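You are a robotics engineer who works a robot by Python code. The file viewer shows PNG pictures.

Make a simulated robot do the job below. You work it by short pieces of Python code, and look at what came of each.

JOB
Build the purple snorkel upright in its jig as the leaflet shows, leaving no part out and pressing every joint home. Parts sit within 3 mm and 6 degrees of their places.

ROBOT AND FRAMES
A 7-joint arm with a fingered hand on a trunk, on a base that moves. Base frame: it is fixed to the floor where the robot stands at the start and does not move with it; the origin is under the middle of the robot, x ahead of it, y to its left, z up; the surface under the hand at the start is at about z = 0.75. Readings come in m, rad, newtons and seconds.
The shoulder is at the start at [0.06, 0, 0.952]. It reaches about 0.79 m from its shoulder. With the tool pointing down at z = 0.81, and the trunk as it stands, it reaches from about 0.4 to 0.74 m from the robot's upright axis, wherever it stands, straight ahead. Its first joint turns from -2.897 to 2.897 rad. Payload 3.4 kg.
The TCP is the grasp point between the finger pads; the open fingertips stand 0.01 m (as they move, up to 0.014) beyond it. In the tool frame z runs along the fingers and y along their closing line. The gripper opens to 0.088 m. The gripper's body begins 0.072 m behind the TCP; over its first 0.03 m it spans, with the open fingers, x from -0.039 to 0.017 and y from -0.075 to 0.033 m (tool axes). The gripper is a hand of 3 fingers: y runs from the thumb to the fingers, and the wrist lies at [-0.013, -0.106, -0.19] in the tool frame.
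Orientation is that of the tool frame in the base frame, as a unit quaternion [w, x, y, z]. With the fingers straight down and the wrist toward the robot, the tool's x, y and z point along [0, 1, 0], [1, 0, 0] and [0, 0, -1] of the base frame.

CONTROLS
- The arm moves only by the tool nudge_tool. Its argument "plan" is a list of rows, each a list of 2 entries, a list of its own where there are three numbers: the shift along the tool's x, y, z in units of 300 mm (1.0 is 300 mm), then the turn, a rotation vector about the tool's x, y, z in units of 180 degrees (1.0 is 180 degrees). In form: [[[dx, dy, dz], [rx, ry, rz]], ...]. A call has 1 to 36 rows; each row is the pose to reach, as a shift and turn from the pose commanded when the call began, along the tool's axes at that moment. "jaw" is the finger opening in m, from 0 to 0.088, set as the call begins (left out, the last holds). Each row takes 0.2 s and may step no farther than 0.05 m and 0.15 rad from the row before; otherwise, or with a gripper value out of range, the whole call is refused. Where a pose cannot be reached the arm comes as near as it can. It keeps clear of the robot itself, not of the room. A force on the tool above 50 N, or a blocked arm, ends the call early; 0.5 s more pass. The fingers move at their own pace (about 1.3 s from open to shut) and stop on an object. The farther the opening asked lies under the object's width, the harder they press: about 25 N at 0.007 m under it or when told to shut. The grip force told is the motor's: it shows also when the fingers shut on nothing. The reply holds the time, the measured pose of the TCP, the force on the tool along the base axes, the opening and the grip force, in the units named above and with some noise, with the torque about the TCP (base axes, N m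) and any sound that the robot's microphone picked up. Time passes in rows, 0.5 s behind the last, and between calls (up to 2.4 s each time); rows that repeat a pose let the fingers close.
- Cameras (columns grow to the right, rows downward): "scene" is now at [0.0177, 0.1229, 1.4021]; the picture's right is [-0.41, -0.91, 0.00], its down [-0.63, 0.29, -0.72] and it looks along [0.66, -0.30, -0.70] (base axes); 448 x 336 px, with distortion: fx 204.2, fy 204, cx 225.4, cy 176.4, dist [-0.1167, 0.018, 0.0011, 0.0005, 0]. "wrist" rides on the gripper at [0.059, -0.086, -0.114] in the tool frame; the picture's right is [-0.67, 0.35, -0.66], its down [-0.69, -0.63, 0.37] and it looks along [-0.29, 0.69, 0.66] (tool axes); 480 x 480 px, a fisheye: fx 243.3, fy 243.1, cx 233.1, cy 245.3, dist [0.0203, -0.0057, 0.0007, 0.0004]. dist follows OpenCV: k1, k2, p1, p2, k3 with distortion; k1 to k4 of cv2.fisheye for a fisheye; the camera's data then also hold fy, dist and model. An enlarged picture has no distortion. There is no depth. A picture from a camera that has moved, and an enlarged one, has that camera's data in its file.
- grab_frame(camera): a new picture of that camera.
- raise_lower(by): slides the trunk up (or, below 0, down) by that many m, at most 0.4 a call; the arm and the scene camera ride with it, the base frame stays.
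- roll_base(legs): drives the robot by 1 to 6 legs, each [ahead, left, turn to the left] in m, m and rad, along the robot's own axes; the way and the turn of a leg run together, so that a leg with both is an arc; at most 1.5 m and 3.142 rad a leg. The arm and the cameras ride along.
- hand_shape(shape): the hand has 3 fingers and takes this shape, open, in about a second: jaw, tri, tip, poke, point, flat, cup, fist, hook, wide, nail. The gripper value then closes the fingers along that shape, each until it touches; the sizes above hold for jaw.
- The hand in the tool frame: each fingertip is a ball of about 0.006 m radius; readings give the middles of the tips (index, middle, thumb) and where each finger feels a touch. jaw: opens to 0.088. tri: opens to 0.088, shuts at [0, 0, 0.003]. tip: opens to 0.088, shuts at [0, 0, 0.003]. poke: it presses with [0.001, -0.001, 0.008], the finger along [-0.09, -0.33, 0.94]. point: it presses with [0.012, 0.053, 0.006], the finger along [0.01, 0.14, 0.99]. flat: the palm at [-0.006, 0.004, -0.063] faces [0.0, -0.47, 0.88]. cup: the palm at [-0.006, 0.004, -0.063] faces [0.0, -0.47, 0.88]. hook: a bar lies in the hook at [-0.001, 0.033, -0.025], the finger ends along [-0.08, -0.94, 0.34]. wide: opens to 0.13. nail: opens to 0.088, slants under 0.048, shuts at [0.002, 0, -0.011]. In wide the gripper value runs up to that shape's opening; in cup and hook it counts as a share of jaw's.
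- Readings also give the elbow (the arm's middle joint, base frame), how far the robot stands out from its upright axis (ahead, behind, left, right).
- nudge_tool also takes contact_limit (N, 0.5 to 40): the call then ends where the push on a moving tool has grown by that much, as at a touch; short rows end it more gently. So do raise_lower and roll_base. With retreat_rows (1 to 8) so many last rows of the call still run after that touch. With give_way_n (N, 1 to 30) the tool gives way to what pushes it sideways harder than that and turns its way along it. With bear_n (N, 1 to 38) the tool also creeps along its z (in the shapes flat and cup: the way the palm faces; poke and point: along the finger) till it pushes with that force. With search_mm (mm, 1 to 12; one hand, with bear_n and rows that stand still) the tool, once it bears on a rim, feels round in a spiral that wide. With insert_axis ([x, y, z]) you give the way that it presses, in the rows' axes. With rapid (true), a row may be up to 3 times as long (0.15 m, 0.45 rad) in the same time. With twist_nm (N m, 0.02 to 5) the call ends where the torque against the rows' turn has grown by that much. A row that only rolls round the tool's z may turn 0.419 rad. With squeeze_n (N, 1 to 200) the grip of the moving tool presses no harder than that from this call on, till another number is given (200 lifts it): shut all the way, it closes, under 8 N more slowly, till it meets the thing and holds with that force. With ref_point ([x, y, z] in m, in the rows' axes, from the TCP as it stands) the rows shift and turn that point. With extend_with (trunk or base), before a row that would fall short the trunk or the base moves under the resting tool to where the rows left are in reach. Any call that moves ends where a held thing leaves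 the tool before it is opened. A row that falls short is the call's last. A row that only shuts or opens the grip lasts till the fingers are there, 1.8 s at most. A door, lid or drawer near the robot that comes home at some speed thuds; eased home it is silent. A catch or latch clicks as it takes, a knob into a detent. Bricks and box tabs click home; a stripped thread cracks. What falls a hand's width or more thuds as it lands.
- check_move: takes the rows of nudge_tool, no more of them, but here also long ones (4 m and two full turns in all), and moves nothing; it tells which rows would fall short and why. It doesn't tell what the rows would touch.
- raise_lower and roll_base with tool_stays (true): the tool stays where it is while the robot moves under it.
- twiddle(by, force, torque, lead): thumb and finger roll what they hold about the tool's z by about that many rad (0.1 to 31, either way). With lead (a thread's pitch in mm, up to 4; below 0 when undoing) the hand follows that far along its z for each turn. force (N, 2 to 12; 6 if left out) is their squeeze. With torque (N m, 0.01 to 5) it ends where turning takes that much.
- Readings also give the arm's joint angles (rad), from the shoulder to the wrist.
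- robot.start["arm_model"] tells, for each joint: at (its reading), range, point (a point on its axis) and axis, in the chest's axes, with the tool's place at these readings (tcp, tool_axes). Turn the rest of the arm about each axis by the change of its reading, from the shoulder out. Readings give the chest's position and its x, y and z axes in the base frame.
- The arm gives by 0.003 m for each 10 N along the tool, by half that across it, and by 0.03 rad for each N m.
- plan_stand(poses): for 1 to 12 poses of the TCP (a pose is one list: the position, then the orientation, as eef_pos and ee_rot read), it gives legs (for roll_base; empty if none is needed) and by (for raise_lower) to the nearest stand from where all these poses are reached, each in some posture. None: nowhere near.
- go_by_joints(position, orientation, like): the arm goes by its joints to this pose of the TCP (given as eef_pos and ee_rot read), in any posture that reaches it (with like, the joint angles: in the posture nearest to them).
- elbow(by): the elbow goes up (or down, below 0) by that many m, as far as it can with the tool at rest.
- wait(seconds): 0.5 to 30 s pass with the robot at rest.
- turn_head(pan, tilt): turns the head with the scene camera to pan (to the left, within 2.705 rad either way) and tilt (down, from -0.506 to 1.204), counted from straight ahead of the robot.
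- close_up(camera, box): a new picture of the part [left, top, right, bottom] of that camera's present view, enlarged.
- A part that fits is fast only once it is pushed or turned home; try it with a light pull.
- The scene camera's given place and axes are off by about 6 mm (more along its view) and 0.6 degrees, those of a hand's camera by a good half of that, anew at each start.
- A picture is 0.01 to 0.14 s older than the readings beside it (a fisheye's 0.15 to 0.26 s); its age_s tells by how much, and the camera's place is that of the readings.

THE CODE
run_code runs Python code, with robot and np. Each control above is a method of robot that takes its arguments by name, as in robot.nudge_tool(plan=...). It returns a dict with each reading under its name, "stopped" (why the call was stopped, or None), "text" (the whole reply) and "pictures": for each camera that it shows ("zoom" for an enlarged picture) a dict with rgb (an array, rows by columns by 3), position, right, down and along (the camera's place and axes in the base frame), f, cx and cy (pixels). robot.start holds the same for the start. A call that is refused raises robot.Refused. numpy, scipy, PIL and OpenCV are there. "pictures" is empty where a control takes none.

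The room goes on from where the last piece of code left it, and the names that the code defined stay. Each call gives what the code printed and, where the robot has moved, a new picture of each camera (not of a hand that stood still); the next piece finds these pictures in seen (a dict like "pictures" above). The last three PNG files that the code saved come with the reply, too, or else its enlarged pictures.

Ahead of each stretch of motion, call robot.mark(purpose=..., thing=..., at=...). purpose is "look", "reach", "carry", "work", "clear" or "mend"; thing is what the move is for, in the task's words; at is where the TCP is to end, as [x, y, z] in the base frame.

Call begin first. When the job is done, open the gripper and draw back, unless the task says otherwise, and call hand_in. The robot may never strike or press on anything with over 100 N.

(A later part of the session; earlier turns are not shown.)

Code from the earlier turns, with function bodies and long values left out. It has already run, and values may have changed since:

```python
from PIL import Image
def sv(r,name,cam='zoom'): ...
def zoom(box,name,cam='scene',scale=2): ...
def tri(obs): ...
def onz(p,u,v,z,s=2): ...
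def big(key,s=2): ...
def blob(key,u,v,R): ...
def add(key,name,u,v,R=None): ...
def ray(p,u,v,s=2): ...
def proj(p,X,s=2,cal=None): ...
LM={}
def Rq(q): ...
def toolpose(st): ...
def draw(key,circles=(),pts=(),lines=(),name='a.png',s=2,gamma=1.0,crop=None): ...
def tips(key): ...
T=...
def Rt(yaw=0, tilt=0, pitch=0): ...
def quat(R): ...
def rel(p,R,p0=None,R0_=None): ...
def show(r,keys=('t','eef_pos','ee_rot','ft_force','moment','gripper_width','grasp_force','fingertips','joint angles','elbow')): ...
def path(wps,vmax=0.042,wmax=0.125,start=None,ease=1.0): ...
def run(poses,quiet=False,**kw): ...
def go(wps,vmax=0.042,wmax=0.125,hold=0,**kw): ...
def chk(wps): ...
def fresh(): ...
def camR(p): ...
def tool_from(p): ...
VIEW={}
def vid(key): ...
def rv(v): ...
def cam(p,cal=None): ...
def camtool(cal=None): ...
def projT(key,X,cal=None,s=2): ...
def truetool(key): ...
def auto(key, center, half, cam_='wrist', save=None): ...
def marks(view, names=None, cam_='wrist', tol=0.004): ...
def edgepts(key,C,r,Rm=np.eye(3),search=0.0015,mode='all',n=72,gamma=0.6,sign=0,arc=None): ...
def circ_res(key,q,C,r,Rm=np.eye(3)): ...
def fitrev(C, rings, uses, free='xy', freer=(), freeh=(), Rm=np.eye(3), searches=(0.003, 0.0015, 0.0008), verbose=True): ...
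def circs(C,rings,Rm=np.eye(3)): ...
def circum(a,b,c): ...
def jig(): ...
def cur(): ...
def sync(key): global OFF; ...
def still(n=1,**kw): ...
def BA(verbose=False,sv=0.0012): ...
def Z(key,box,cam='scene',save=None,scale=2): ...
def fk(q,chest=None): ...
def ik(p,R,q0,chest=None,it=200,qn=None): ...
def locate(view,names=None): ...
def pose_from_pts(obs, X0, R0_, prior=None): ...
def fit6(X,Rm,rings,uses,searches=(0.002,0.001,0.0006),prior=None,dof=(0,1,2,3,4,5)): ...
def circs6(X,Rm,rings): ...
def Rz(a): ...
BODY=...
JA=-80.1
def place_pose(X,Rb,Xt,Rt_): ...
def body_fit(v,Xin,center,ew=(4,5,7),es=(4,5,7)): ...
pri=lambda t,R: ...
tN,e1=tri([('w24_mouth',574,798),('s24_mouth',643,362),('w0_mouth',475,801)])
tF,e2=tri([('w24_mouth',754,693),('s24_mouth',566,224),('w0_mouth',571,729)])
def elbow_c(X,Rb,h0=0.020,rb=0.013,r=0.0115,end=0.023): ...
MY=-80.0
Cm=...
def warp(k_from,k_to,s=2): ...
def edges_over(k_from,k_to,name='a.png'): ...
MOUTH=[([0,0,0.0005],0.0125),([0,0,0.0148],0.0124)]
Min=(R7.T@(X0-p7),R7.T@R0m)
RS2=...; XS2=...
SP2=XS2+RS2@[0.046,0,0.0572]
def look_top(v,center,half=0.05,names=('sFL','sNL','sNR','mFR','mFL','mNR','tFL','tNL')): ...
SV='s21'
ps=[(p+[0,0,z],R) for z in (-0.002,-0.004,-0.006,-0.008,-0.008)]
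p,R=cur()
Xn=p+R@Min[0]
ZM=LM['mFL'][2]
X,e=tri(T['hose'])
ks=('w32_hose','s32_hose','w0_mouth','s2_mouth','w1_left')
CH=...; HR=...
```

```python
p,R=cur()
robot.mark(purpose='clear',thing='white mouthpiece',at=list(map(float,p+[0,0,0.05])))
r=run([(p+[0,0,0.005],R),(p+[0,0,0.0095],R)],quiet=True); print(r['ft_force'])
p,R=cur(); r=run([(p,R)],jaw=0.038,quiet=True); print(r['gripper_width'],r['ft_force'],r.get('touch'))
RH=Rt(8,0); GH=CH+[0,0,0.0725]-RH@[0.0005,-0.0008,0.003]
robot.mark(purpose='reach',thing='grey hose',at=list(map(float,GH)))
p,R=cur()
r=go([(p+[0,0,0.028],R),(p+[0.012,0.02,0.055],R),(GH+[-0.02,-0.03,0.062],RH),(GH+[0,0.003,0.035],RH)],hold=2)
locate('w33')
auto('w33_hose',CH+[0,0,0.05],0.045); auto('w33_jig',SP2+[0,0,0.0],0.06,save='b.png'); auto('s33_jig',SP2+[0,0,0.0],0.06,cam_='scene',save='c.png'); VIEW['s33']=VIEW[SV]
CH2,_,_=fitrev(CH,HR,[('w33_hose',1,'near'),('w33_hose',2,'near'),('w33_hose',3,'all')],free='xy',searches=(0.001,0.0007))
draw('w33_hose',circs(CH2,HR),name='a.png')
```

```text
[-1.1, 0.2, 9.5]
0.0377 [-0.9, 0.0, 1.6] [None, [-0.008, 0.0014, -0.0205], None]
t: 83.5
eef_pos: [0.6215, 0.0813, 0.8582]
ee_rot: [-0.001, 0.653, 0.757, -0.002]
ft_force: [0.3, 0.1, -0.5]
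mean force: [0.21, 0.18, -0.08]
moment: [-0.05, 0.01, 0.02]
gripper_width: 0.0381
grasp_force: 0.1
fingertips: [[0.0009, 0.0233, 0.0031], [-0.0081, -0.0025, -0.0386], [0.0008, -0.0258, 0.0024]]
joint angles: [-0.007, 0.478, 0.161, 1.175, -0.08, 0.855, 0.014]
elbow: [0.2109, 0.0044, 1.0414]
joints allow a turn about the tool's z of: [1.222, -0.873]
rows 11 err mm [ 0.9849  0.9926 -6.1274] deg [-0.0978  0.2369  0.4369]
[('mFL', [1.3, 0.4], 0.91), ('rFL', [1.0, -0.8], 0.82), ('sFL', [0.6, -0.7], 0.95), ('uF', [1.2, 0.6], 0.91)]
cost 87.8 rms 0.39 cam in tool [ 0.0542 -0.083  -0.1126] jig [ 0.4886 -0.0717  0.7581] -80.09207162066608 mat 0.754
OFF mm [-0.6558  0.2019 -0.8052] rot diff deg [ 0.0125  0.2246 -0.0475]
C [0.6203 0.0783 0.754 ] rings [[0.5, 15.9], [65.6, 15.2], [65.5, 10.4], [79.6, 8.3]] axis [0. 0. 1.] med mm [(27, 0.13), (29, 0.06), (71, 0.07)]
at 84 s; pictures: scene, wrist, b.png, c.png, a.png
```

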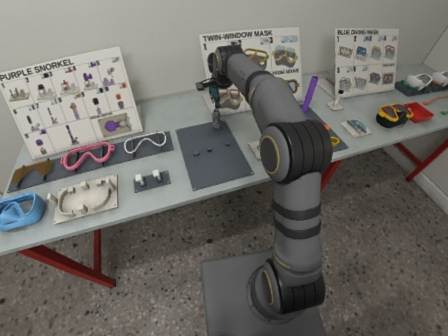

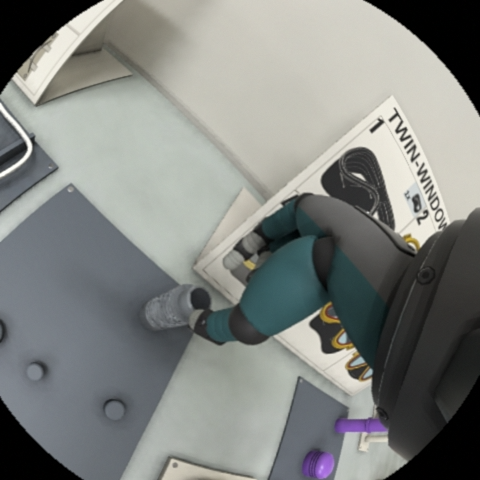

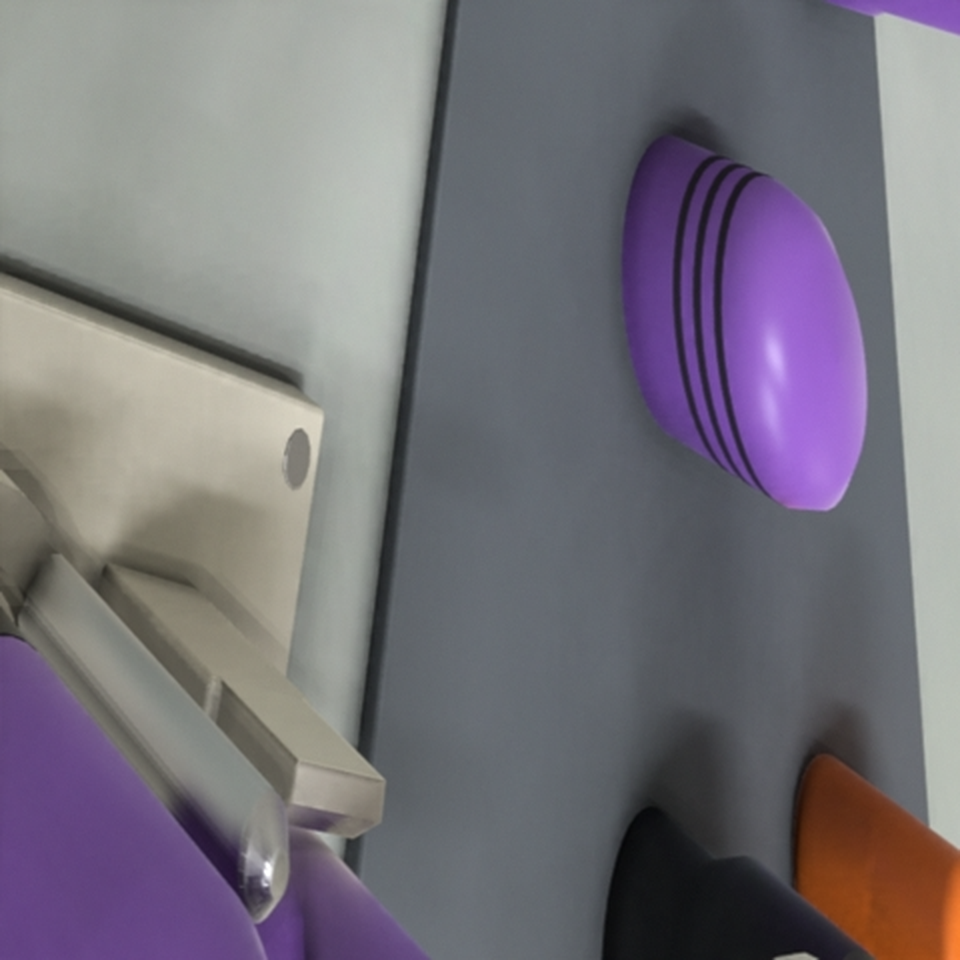

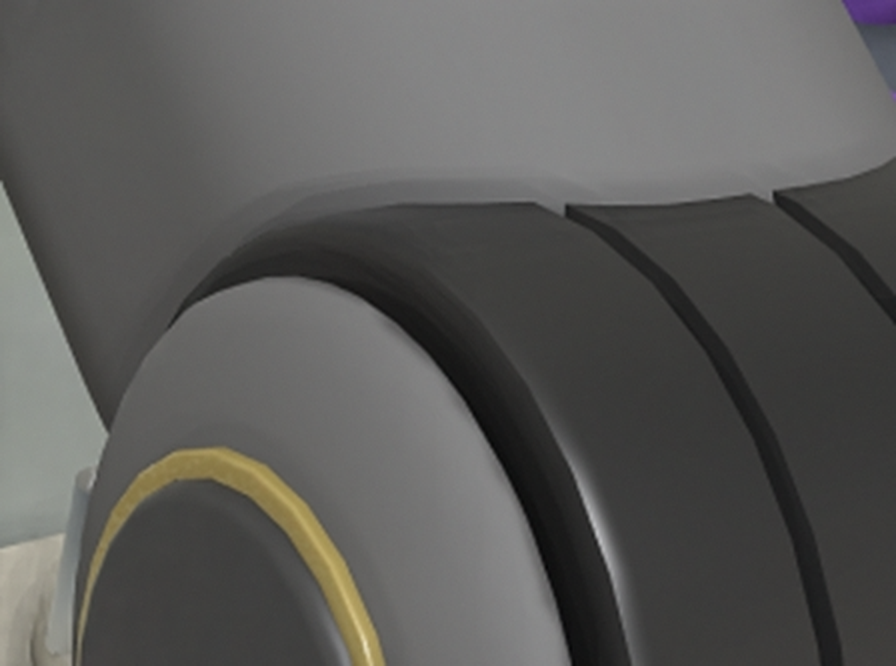

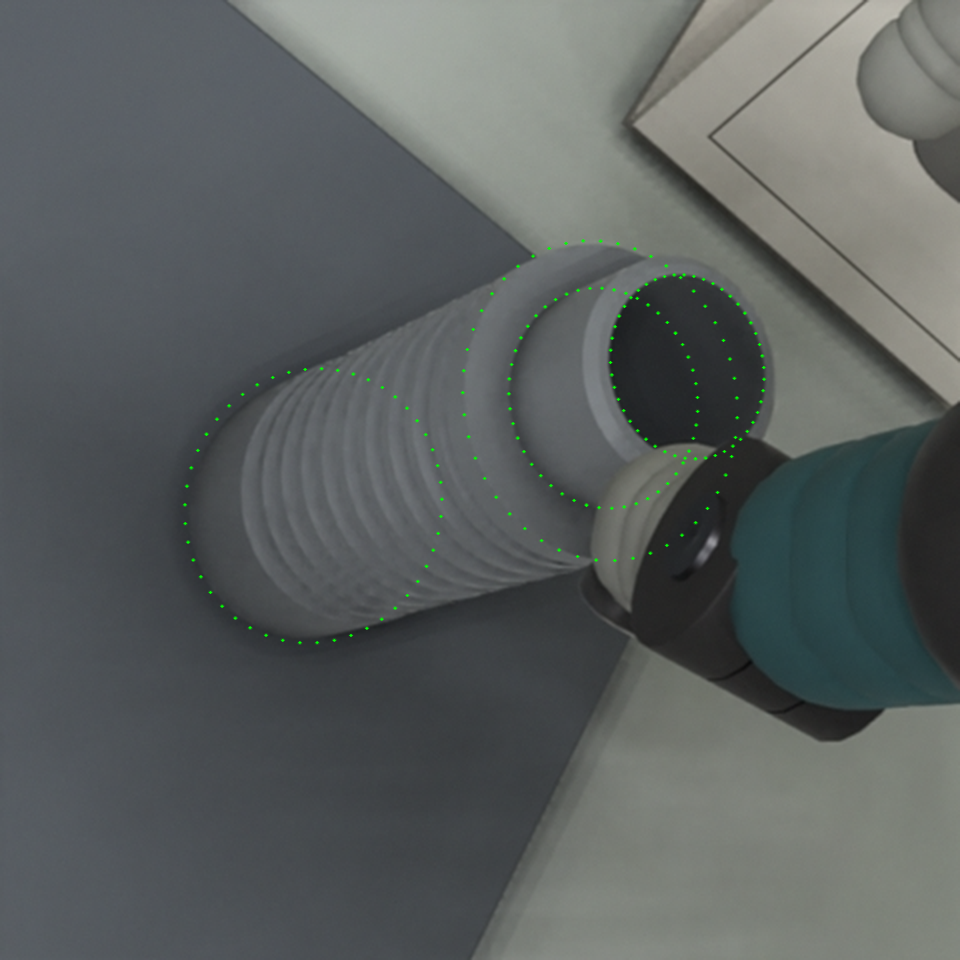

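```python
CH=CH2.copy(); GH=CH+[0,0,0.0728]-RH@[0.0005,-0.0008,0.003]
r=go([(GH+[0,0,0.012],RH),(GH,RH)],vmax=0.016,hold=1)
locate('w34',['mFL','uF','uN','sFL','rFL','mFR'])
auto('w34_hose',CH+[0,0,0.05],0.048); p,R=cur()
C3,_,_=fitrev(CH,HR,[('w34_hose',1,'near'),('w34_hose',2,'near'),('w34_hose',3,'all')],free='xy',searches=(0.002,0.001,0.0007))
kt=R.T@(C3+[0,0,0.0728]-p); print('pinch point in tool',kt)
if abs(kt[0]-0.0005)<0.0015 and abs(kt[2]-0.003)<0.002:
    r=still(1,jaw=0.0,squeeze_n=12)
    auto('w35_hose',CH+[0,0,0.05],0.048); VIEW['w35']=VIEW['w34']; draw('w35_hose',circs(C3,HR),name='a.png')
else: draw('w34_hose',circs(C3,HR),pts=tips('w34_hose'),name='a.png')
```

```text
t: 84.8
eef_pos: [0.6202, 0.077, 0.8325]
ee_rot: [-0.002, 0.656, 0.755, -0.002]
ft_force: [0.8, 0.1, 0.5]
moment: [0.01, 0.0, 0.01]
gripper_width: 0.0381
grasp_force: 0.0
fingertips: [[0.0009, 0.0233, 0.0031], [-0.0081, -0.0025, -0.0386], [0.0008, -0.0258, 0.0024]]
joint angles: [0.0, 0.478, 0.155, 1.257, -0.082, 0.773, 0.017]
elbow: [0.2106, 0.0089, 1.0377]
joints allow a turn about the tool's z of: [1.222, -1.047]
rows 5 err mm [-1.6076 -0.701   1.8582] deg [-0.0226  0.3233  0.0269]
[('mFL', [-1.1, -0.4], 0.91), ('uF', [-1.2, -0.5], 0.9), ('sFL', [-0.8, 0.1], 0.94), ('rFL', [-1.2, 0.6], 0.8)]
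cost 88.3 rms 0.39 cam in tool [ 0.0542 -0.083  -0.1125] jig [ 0.4886 -0.0716  0.7581] -80.08412835376404 mat 0.754
OFF mm [0.7402 0.1783 0.4223] rot diff deg [-0.0641  0.0487 -0.1187]
C [0.6199 0.0781 0.754 ] rings [[0.5, 15.9], [65.6, 15.2], [65.5, 10.4], [79.6, 8.3]] axis [0. 0. 1.] med mm [(18, 0.19), (31, 0.03), (72, 0.07)]
pinch point in tool [ 0.0011 -0.0008  0.0061]
at 85 s; pictures: scene, wrist, a.png
```

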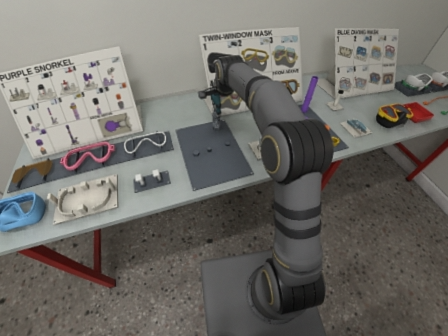

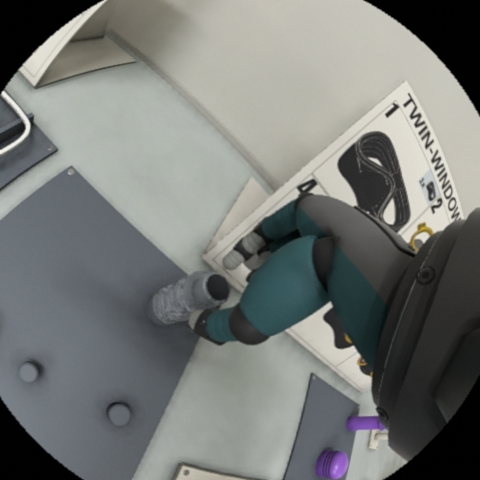

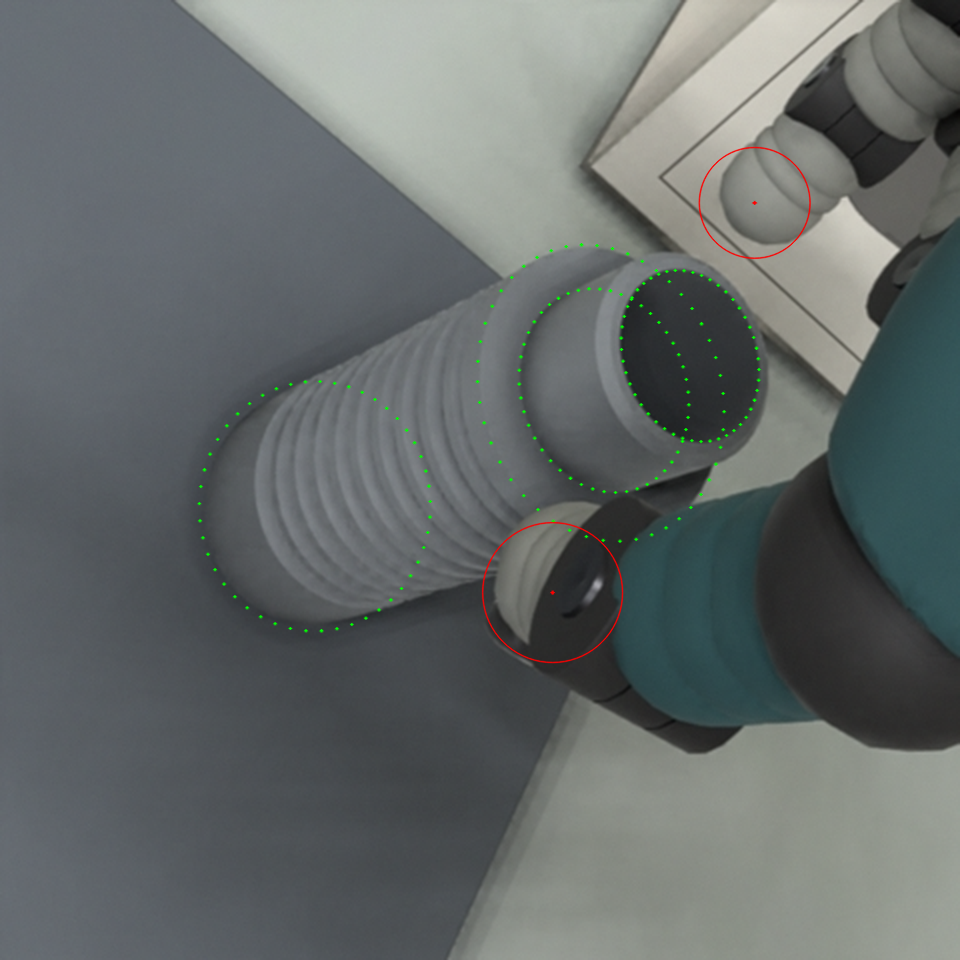

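```python
p,R=cur(); q=p+R@[0.0004,0,0.003]
r=run([(q,R)]*5,jaw=0.0,squeeze_n=12)
locate('w35',['mFL','uF','uN','sFL','rFL','mFR'])
auto('w35_hose',CH+[0,0,0.05],0.048); p,R=cur()
C3,_,Rh=fitrev(CH,HR,[('w35_hose',0,'near'),('w35_hose',1,'near',dict(arc=(60,150))),('w35_hose',2,'near',dict(arc=(60,150))),('w35_hose',3,'far')],free='xyt',searches=(0.001,0.0007))
Hin=(R.T@(C3-p),R.T@Rh); print(Hin[0],R.T@(C3+Rh@[0,0,0.0728]-p))
draw('w35_hose',circs(C3,HR,Rh),name='a.png')
```

```text
t: 86.3
eef_pos: [0.6196, 0.0778, 0.8287]
ee_rot: [-0.002, 0.656, 0.755, -0.002]
ft_force: [0.8, 0.0, -0.4]
mean force: [0.21, 0.23, 0.58]
moment: [0.0, -0.06, -0.01]
gripper_width: 0.0156
grasp_force: 12.0
fingertips: [[0.0001, 0.0113, 0.0025], [-0.0074, -0.0032, -0.0418], [0.0002, -0.0165, 0.0021]]
touch: [[0.0012, 0.0085, 0.0048], -, [0.0011, -0.0129, 0.0017]]
joint angles: [-0.002, 0.473, 0.155, 1.272, -0.082, 0.759, 0.019]
elbow: [0.2093, 0.0019, 1.039]
joints allow a turn about the tool's z of: [1.222, -1.047]
rows 5 err mm [-0.5272  0.4051 -0.8002] deg [0. 0. 0.]
[('mFL', [-0.3, 0.2], 0.91), ('uF', [-0.3, 0.3], 0.9), ('sFL', [-0.2, 0.9], 0.93)]
cost 89.0 rms 0.39 cam in tool [ 0.0542 -0.083  -0.1126] jig [ 0.4886 -0.0716  0.7581] -80.08065345587761 mat 0.754
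OFF mm [ 0.1987 -0.4114  0.391 ] rot diff deg [-0.0366  0.0473 -0.119 ]
C [0.6208 0.0774 0.754 ] rings [[0.5, 15.9], [65.6, 15.2], [65.5, 10.4], [79.6, 8.3]] axis [-0.013  0.01   1.   ] med mm [(29, 0.18), (11, 0.36), (15, 0.12), (35, 0.19)]
[-0.0002  0.0014  0.075 ] [0.0007 0.0001 0.0023]
at 86 s; pictures: scene, wrist, a.png
```

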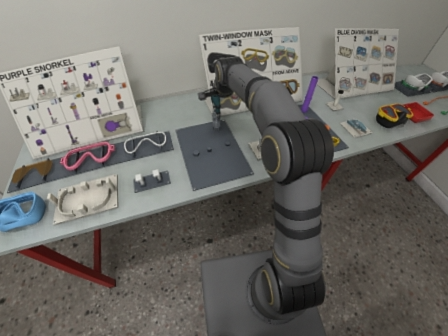

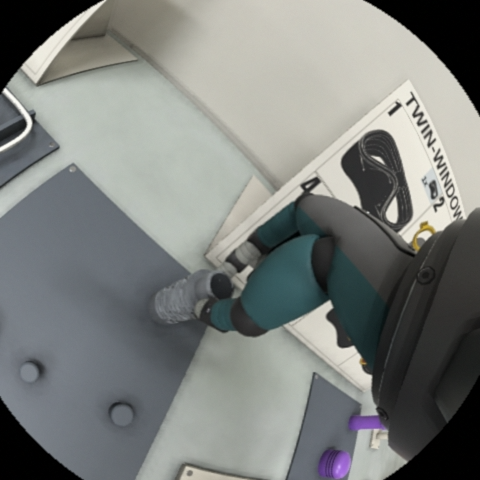

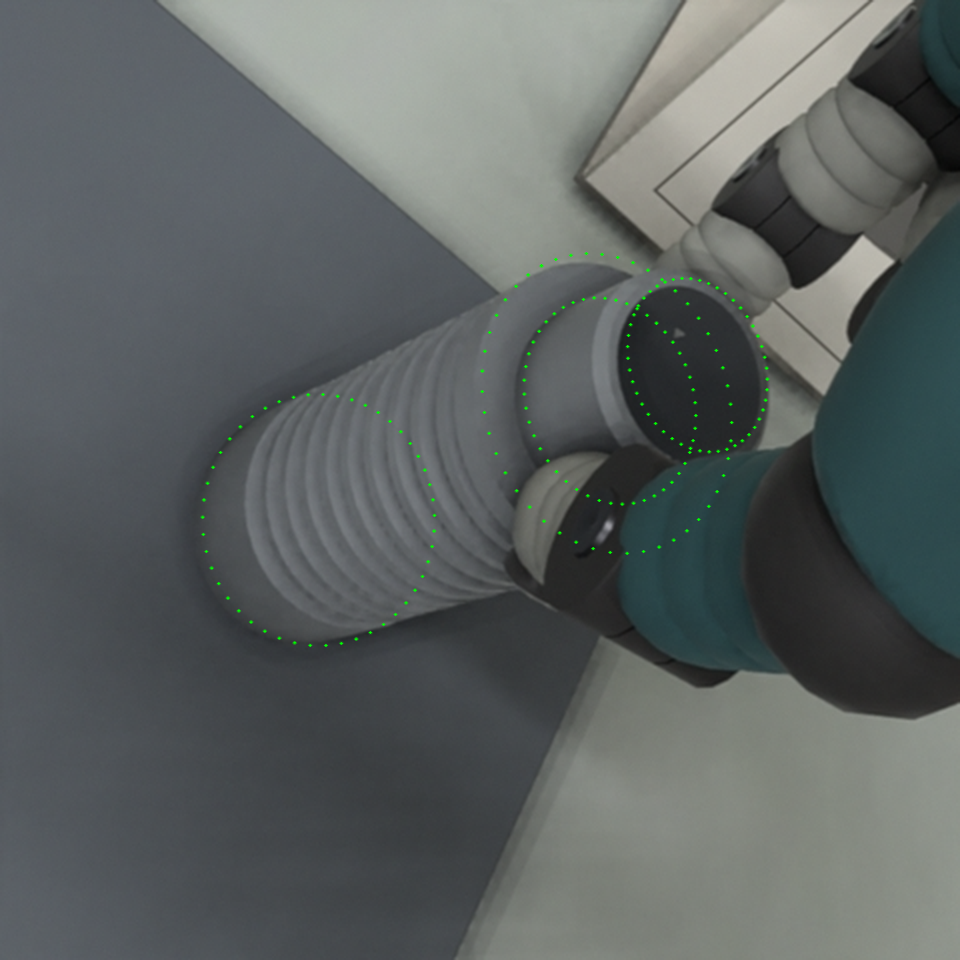

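```python
p,R=cur(); MS=XS2+[0,0,0.0693]; Rn=Rt(10,0)
tg=MS+[0,0,0.009]+[0,0,0.075]
robot.mark(purpose='carry',thing='grey hose',at=list(map(float,tg-[0,0,0.023])))
wp=[(p+[0,0,0.035],R),(p+[-0.02,-0.022,0.085],R),(tg+[0.025,0.03,0.016],Rn),(tg+[0.0,0.001,0.001],Rn)]
r=go(wp,hold=2,vmax=0.036)
look_top('36',MS+[0,0,0.03],0.07,names=('sFL','sNL','sNR','mFR','mFL','mNR','tFL','tNL','rNL','rNR'))
Image.fromarray(big('w36_held')).save('a.png'); Image.fromarray(big('s36_held')).save('b.png')
```

```text
t: 89.0
eef_pos: [0.4887, -0.071, 0.9208]
ee_rot: [0.001, 0.647, 0.763, 0.001]
ft_force: [-0.5, -0.1, -0.5]
mean force: [-0.07, 0.41, -0.67]
moment: [0.0, -0.02, 0.0]
gripper_width: 0.0166
grasp_force: 5.1
fingertips: [[-0.0004, 0.0118, 0.0034], [-0.0069, -0.0026, -0.0483], [0.0009, -0.0163, 0.0017]]
touch: [[0.0007, 0.009, 0.004], -, [0.0019, -0.0111, 0.0023]]
joint angles: [0.372, -0.016, 0.07, 1.609, 0.335, 0.979, -0.572]
elbow: [0.0894, -0.0082, 1.0823]
joints allow a turn about the tool's z of: [2.094, -1.396]
rows 11 err mm [ 0.4449 -0.6902 -1.6701] deg [ 0.0141 -0.1614 -0.5938]
[('sFL', [-0.2, -0.2], 0.94), ('sNL', [-0.2, -0.2], 0.92), ('sNR', [-0.2, -0.4], 0.97), ('mFR', [-0.4, -0.1], 0.93), ('mFL', [-0.6, -0.4], 0.91), ('mNR', [-0.3, -0.1], 0.99), ('tFL', [0.3, -1.5], 0.94), ('tNL', [0.1, -1.8], 0.93)]
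cost 90.9 rms 0.39 cam in tool [ 0.0541 -0.083  -0.1125] jig [ 0.4886 -0.0716  0.7581] -80.07217979629667 mat 0.754
OFF mm [ 0.2157 -0.0999 -0.3477] rot diff deg [-0.0125  0.0015  0.0531]
at 89 s; pictures: scene, wrist, a.png, b.png
```

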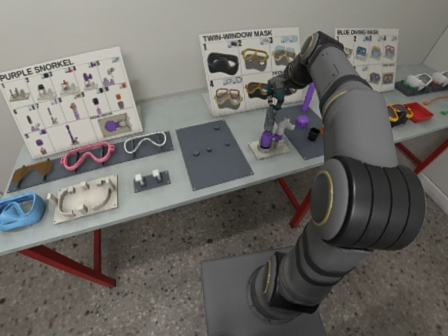

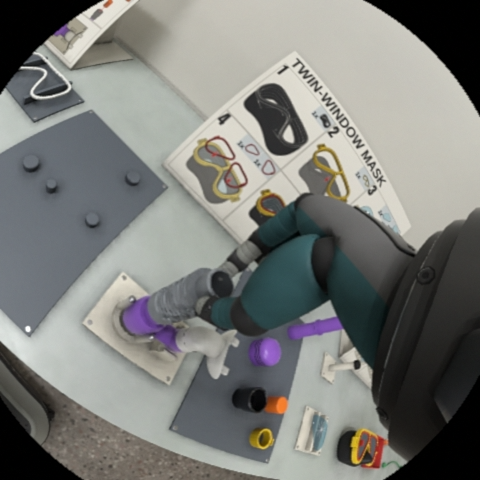

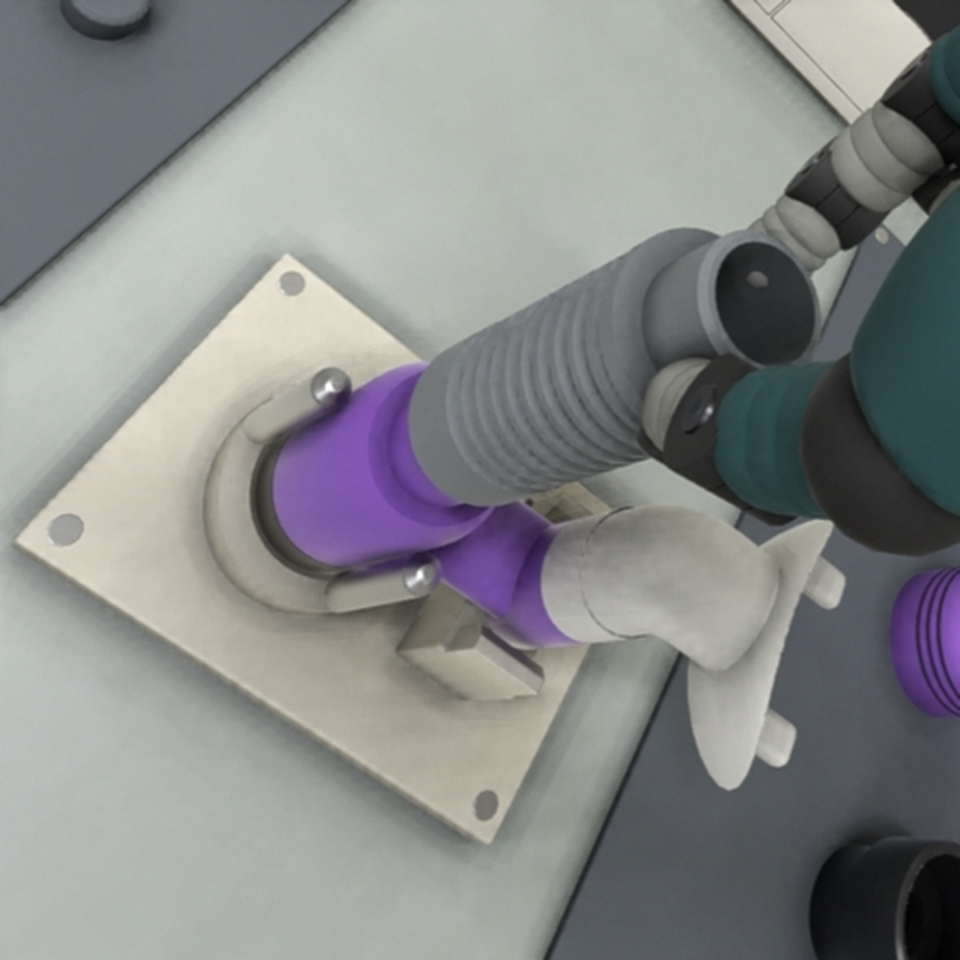

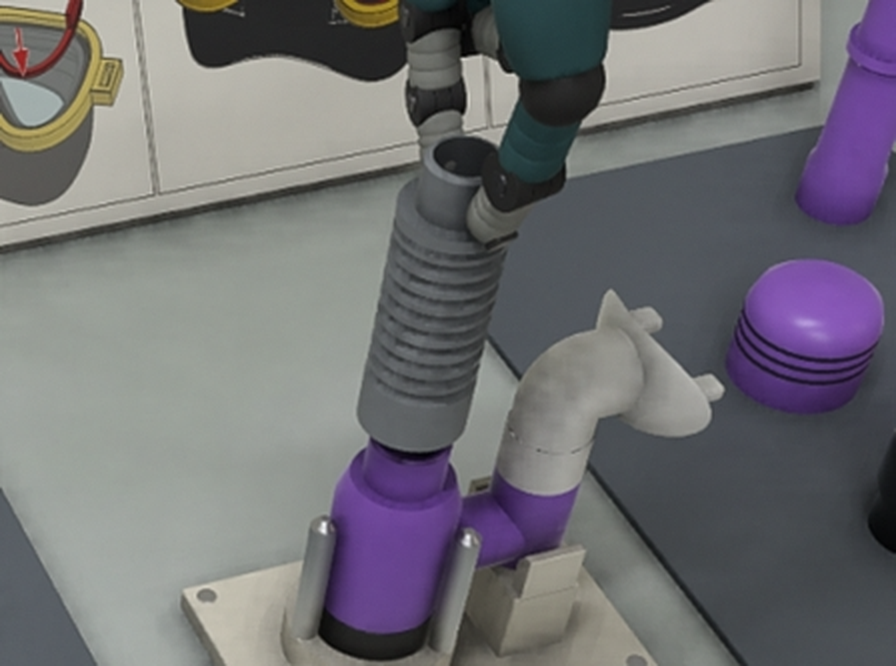

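```python
HR[0]=[0.0005,0.0149]
p,R=cur(); auto('w36_hose',p-[0,0,0.035],0.048)
C0=p+R@Hin[0]
Ch,g,Rh=fitrev(C0,HR,[('w36_hose',0,'near'),('w36_hose',1,'near',dict(arc=(60,150))),('w36_hose',2,'near',dict(arc=(60,150))),('w36_hose',3,'all'),('s36_held',0,'near'),('s36_held',3,'all',dict(arc=(20,200)))],free='xyzt',searches=(0.002,0.0015,0.001,0.0007))
print('top in tool',R.T@(Ch+Rh@[0,0,0.0728]-p),'offset',MS-Ch)
a,e1=tri([('w36_held',786,752),('s36_held',716,385)]); b,e2=tri([('w36_held',836,594),('s36_held',656,318)])
a=onz('w36_held',786,752,SP2[2]-0.012+0.0304); b=onz('w36_held',836,594,SP2[2]-0.012+0.0304); d=(a+b)/2-SP2
print('mouth dir',np.degrees(np.arctan2(d[1],d[0])),np.degrees(np.arctan2(*(b-a)[1::-1]))-90,np.linalg.norm(b-a))
tabs=[(SP2-[0,0,0.012]+Rz(JA-MY)@(t-Cm),0.001) for t in(tN,tF)]
draw('w36_hose',circs(Ch,HR,Rh),name='a.png'); draw('s36_held',circs(Ch,HR,Rh)+circs6(XS2,RS2,BODY[1:3]),pts=tabs,name='b.png'); draw('w36_held',circs6(XS2,RS2,BODY[1:3]),pts=tabs,name='c.png')
```

```text
C [ 0.4881 -0.0697  0.8451] rings [[0.5, 14.9], [65.6, 15.2], [65.5, 10.4], [79.6, 8.3]] axis [0.012 0.    1.   ] med mm [(30, 0.06), (12, 0.11), (14, 0.01), (72, 0.13), (32, 0.13), (35, 0.12)]
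top in tool [0.0014 0.0003 0.0025] offset [ 0.0003 -0.002  -0.0073]
mouth dir -79.01574362942517 -77.74675098550746 0.03235701672134408
at 89 s; pictures: a.png, b.png, c.png
```

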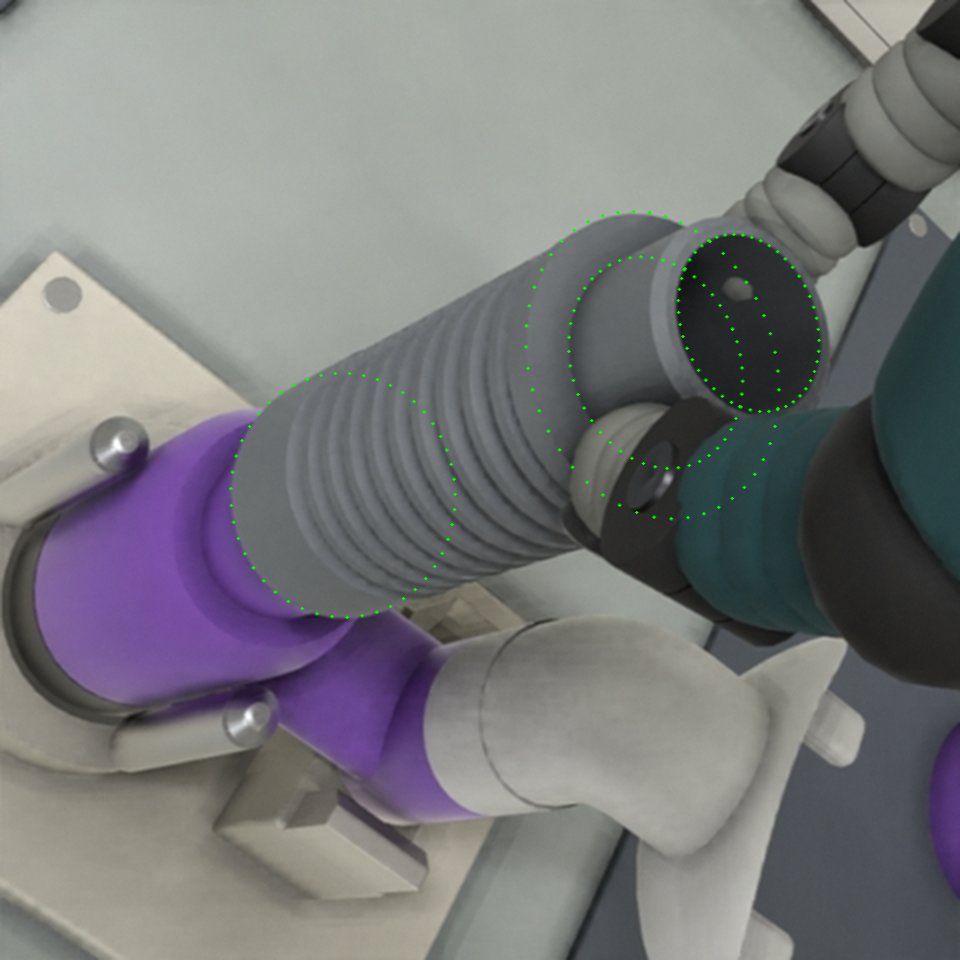

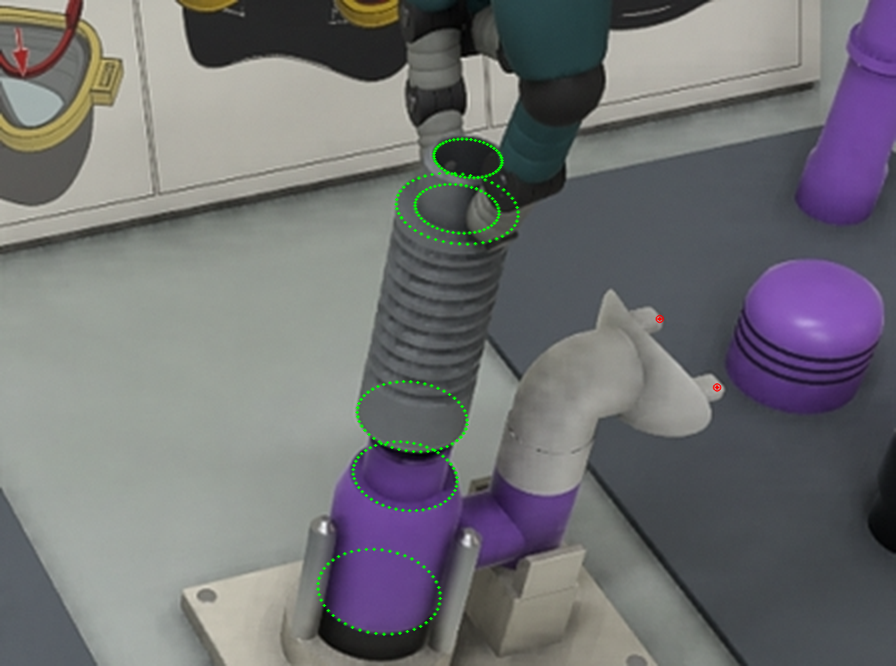

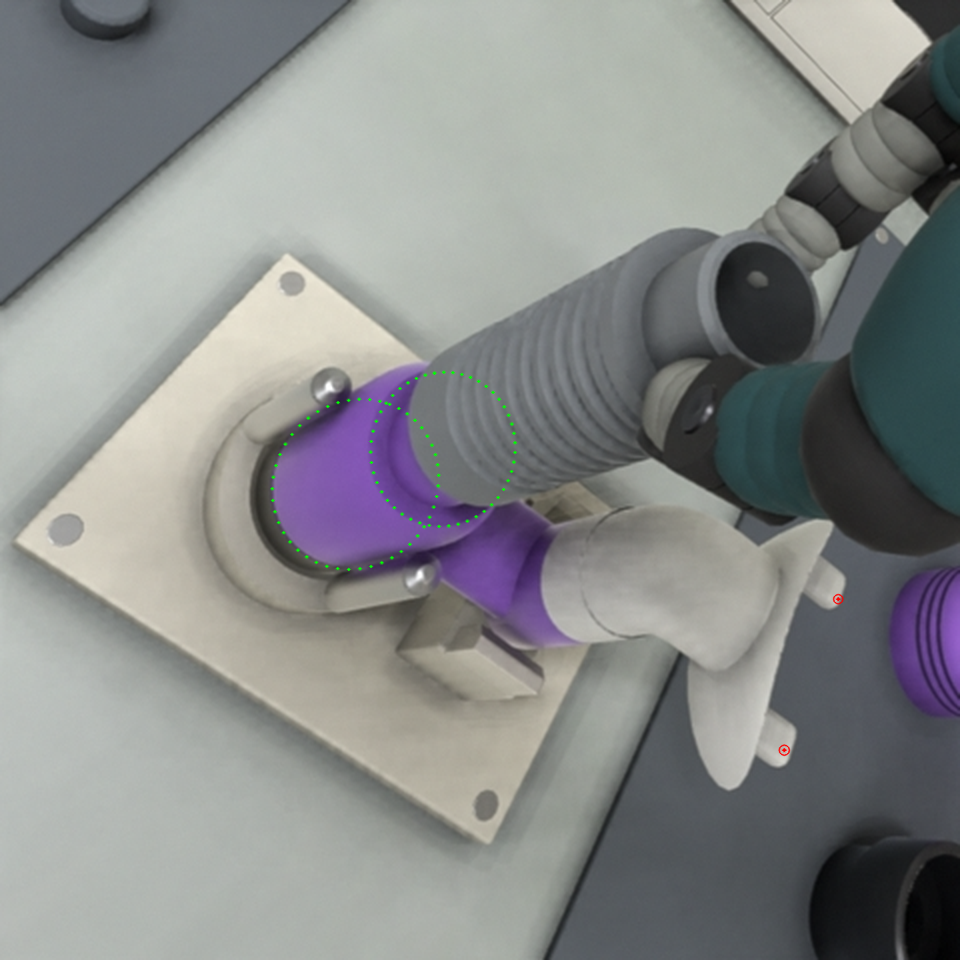

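```python
p,R=cur(); Hin=(R.T@(Ch-p),R.T@Rh)
p1,Rn=place_pose(Ch,Rh,[MS[0],MS[1],Ch[2]-0.003],np.eye(3))
ps=[(p1+[0,0,z],Rn) for z in (0,-0.003,-0.006,-0.009,-0.012,-0.014,-0.014)]
r=run(ps,contact_limit=6)
SEAT=MS-[0,0,0.0139]
look_top('37',MS+[0,0,0.025],0.06); p,R=cur(); print('foot - seat',p+R@Hin[0]-SEAT)
draw('w37_held',circs(SEAT,HR),name='a.png'); draw('s37_held',circs(SEAT,HR),name='b.png')
```

```text
t: 90.7
eef_pos: [0.4874, -0.071, 0.9029]
ee_rot: [0.006, 0.647, 0.763, 0.003]
ft_force: [-0.4, 0.1, 0.3]
moment: [0.0, -0.01, 0.0]
gripper_width: 0.0166
grasp_force: 5.8
fingertips: [[-0.0004, 0.0118, 0.0034], [-0.0069, -0.0026, -0.0483], [0.0009, -0.0163, 0.0017]]
touch: [[0.0006, 0.0085, 0.0045], -, [0.0011, -0.0121, 0.0021]]
joint angles: [0.372, -0.03, 0.068, 1.684, 0.356, 0.915, -0.604]
elbow: [0.0843, -0.0071, 1.0825]
joints allow a turn about the tool's z of: [2.269, -1.571]
rows 7 err mm [-0.7428  2.0146 -0.9041] deg [-0.2029  0.099  -0.0008]
[('sFL', [-0.4, -0.1], 0.94), ('sNL', [-0.0, -0.1], 0.93), ('sNR', [-0.2, 0.7], 0.96), ('mFR', [-0.8, -0.3], 0.93), ('mFL', [-0.6, -0.9], 0.9), ('mNR', [0.3, -0.2], 0.98), ('tFL', [-0.9, 2.6], 0.95), ('tNL', [-0.5, 2.9], 0.94)]
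cost 92.7 rms 0.38 cam in tool [ 0.0542 -0.083  -0.1126] jig [ 0.4886 -0.0716  0.7581] -80.07833962490739 mat 0.754
OFF mm [-0.205   0.242   1.3153] rot diff deg [ 0.088  -0.0031  0.0683]
foot - seat [-0.0013  0.0021  0.0049]
at 91 s; pictures: scene, wrist, a.png, b.png
```

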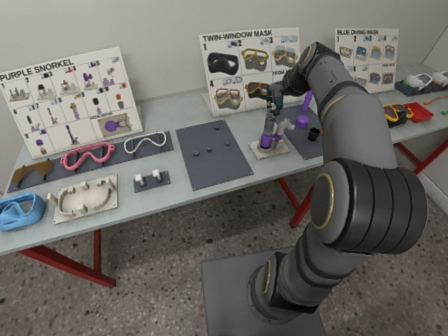

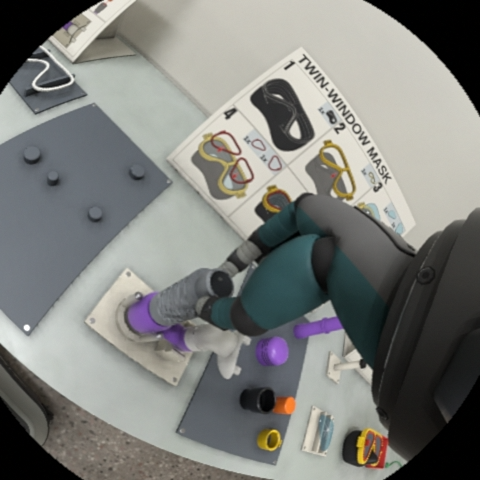

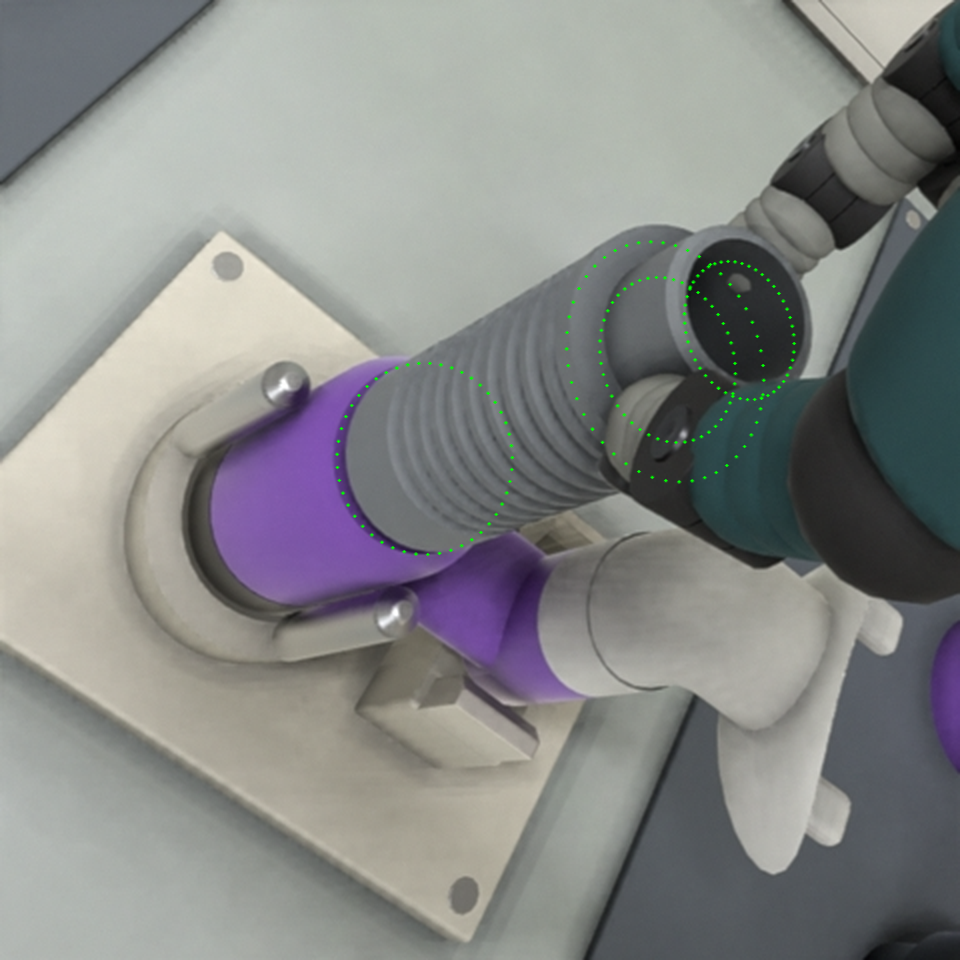

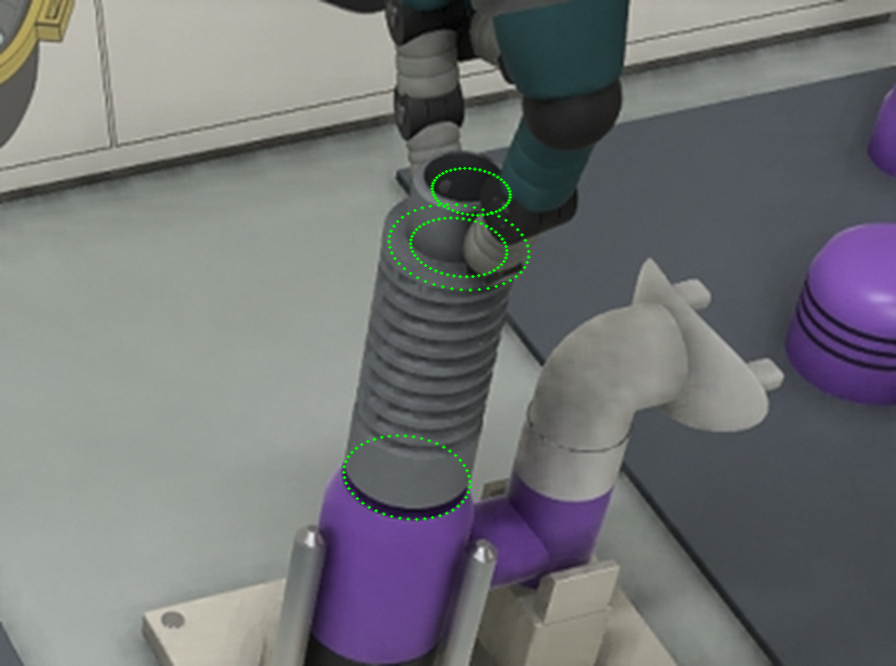

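```python
p,R=cur(); d=np.array([0.0006,-0.0015,0])
robot.mark(purpose='work',thing='grey hose',at=list(map(float,p+d-[0,0,0.005])))
ps=[(p+d,R)]+[(p+d+[0,0,z],R) for z in (-0.002,-0.005,-0.008,-0.011,-0.0135,-0.016,-0.016)]
r=run(ps,contact_limit=27,squeeze_n=25,jaw=0.0)
look_top('38',MS+[0,0,0.025],0.06); p,R=cur(); print('foot - seat',p+R@Hin[0]-SEAT)
draw('w38_held',circs(SEAT,HR),name='a.png'); draw('s38_held',circs(SEAT,HR),name='b.png')
```

```text
t: 92.4
eef_pos: [0.4888, -0.071, 0.8976]
ee_rot: [0.012, 0.646, 0.763, 0.009]
ft_force: [1.0, 1.0, 21.4]
moment: [0.06, -0.15, 0.05]
gripper_width: 0.0127
grasp_force: 25.1
fingertips: [[-0.0004, 0.0118, 0.0034], [-0.0069, -0.0026, -0.0483], [-0.0012, -0.0148, 0.0018]]
touch: [[0.0, 0.0112, 0.0077], -, [0.0008, -0.0117, 0.0033]]
joint angles: [0.372, -0.035, 0.063, 1.714, 0.375, 0.876, -0.63]
elbow: [0.0853, -0.0089, 1.0859]
joints allow a turn about the tool's z of: [2.269, -1.571]
heard: snap
rows 8 err mm [ 0.8  1.5 10.7] deg [ 0.079  -0.9695  0.0895]
[('sFL', [1.3, 1.4], 0.94), ('sNL', [1.3, 1.5], 0.92), ('sNR', [1.3, 1.7], 0.95), ('mFR', [1.4, 1.5], 0.92), ('mFL', [1.3, 1.3], 0.88), ('mNR', [1.4, 1.3], 0.99), ('tFL', [1.4, 1.6], 0.94), ('tNL', [1.3, 1.9], 0.92)]
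cost 95.2 rms 0.38 cam in tool [ 0.0542 -0.083  -0.1126] jig [ 0.4886 -0.0715  0.7581] -80.08542944608963 mat 0.7541
OFF mm [-1.2365 -1.3742  0.291 ] rot diff deg [-0.0238  0.066  -0.0439]
foot - seat [ 0.0003  0.0006 -0.0014]
at 92 s; pictures: scene, wrist, a.png, b.png
```

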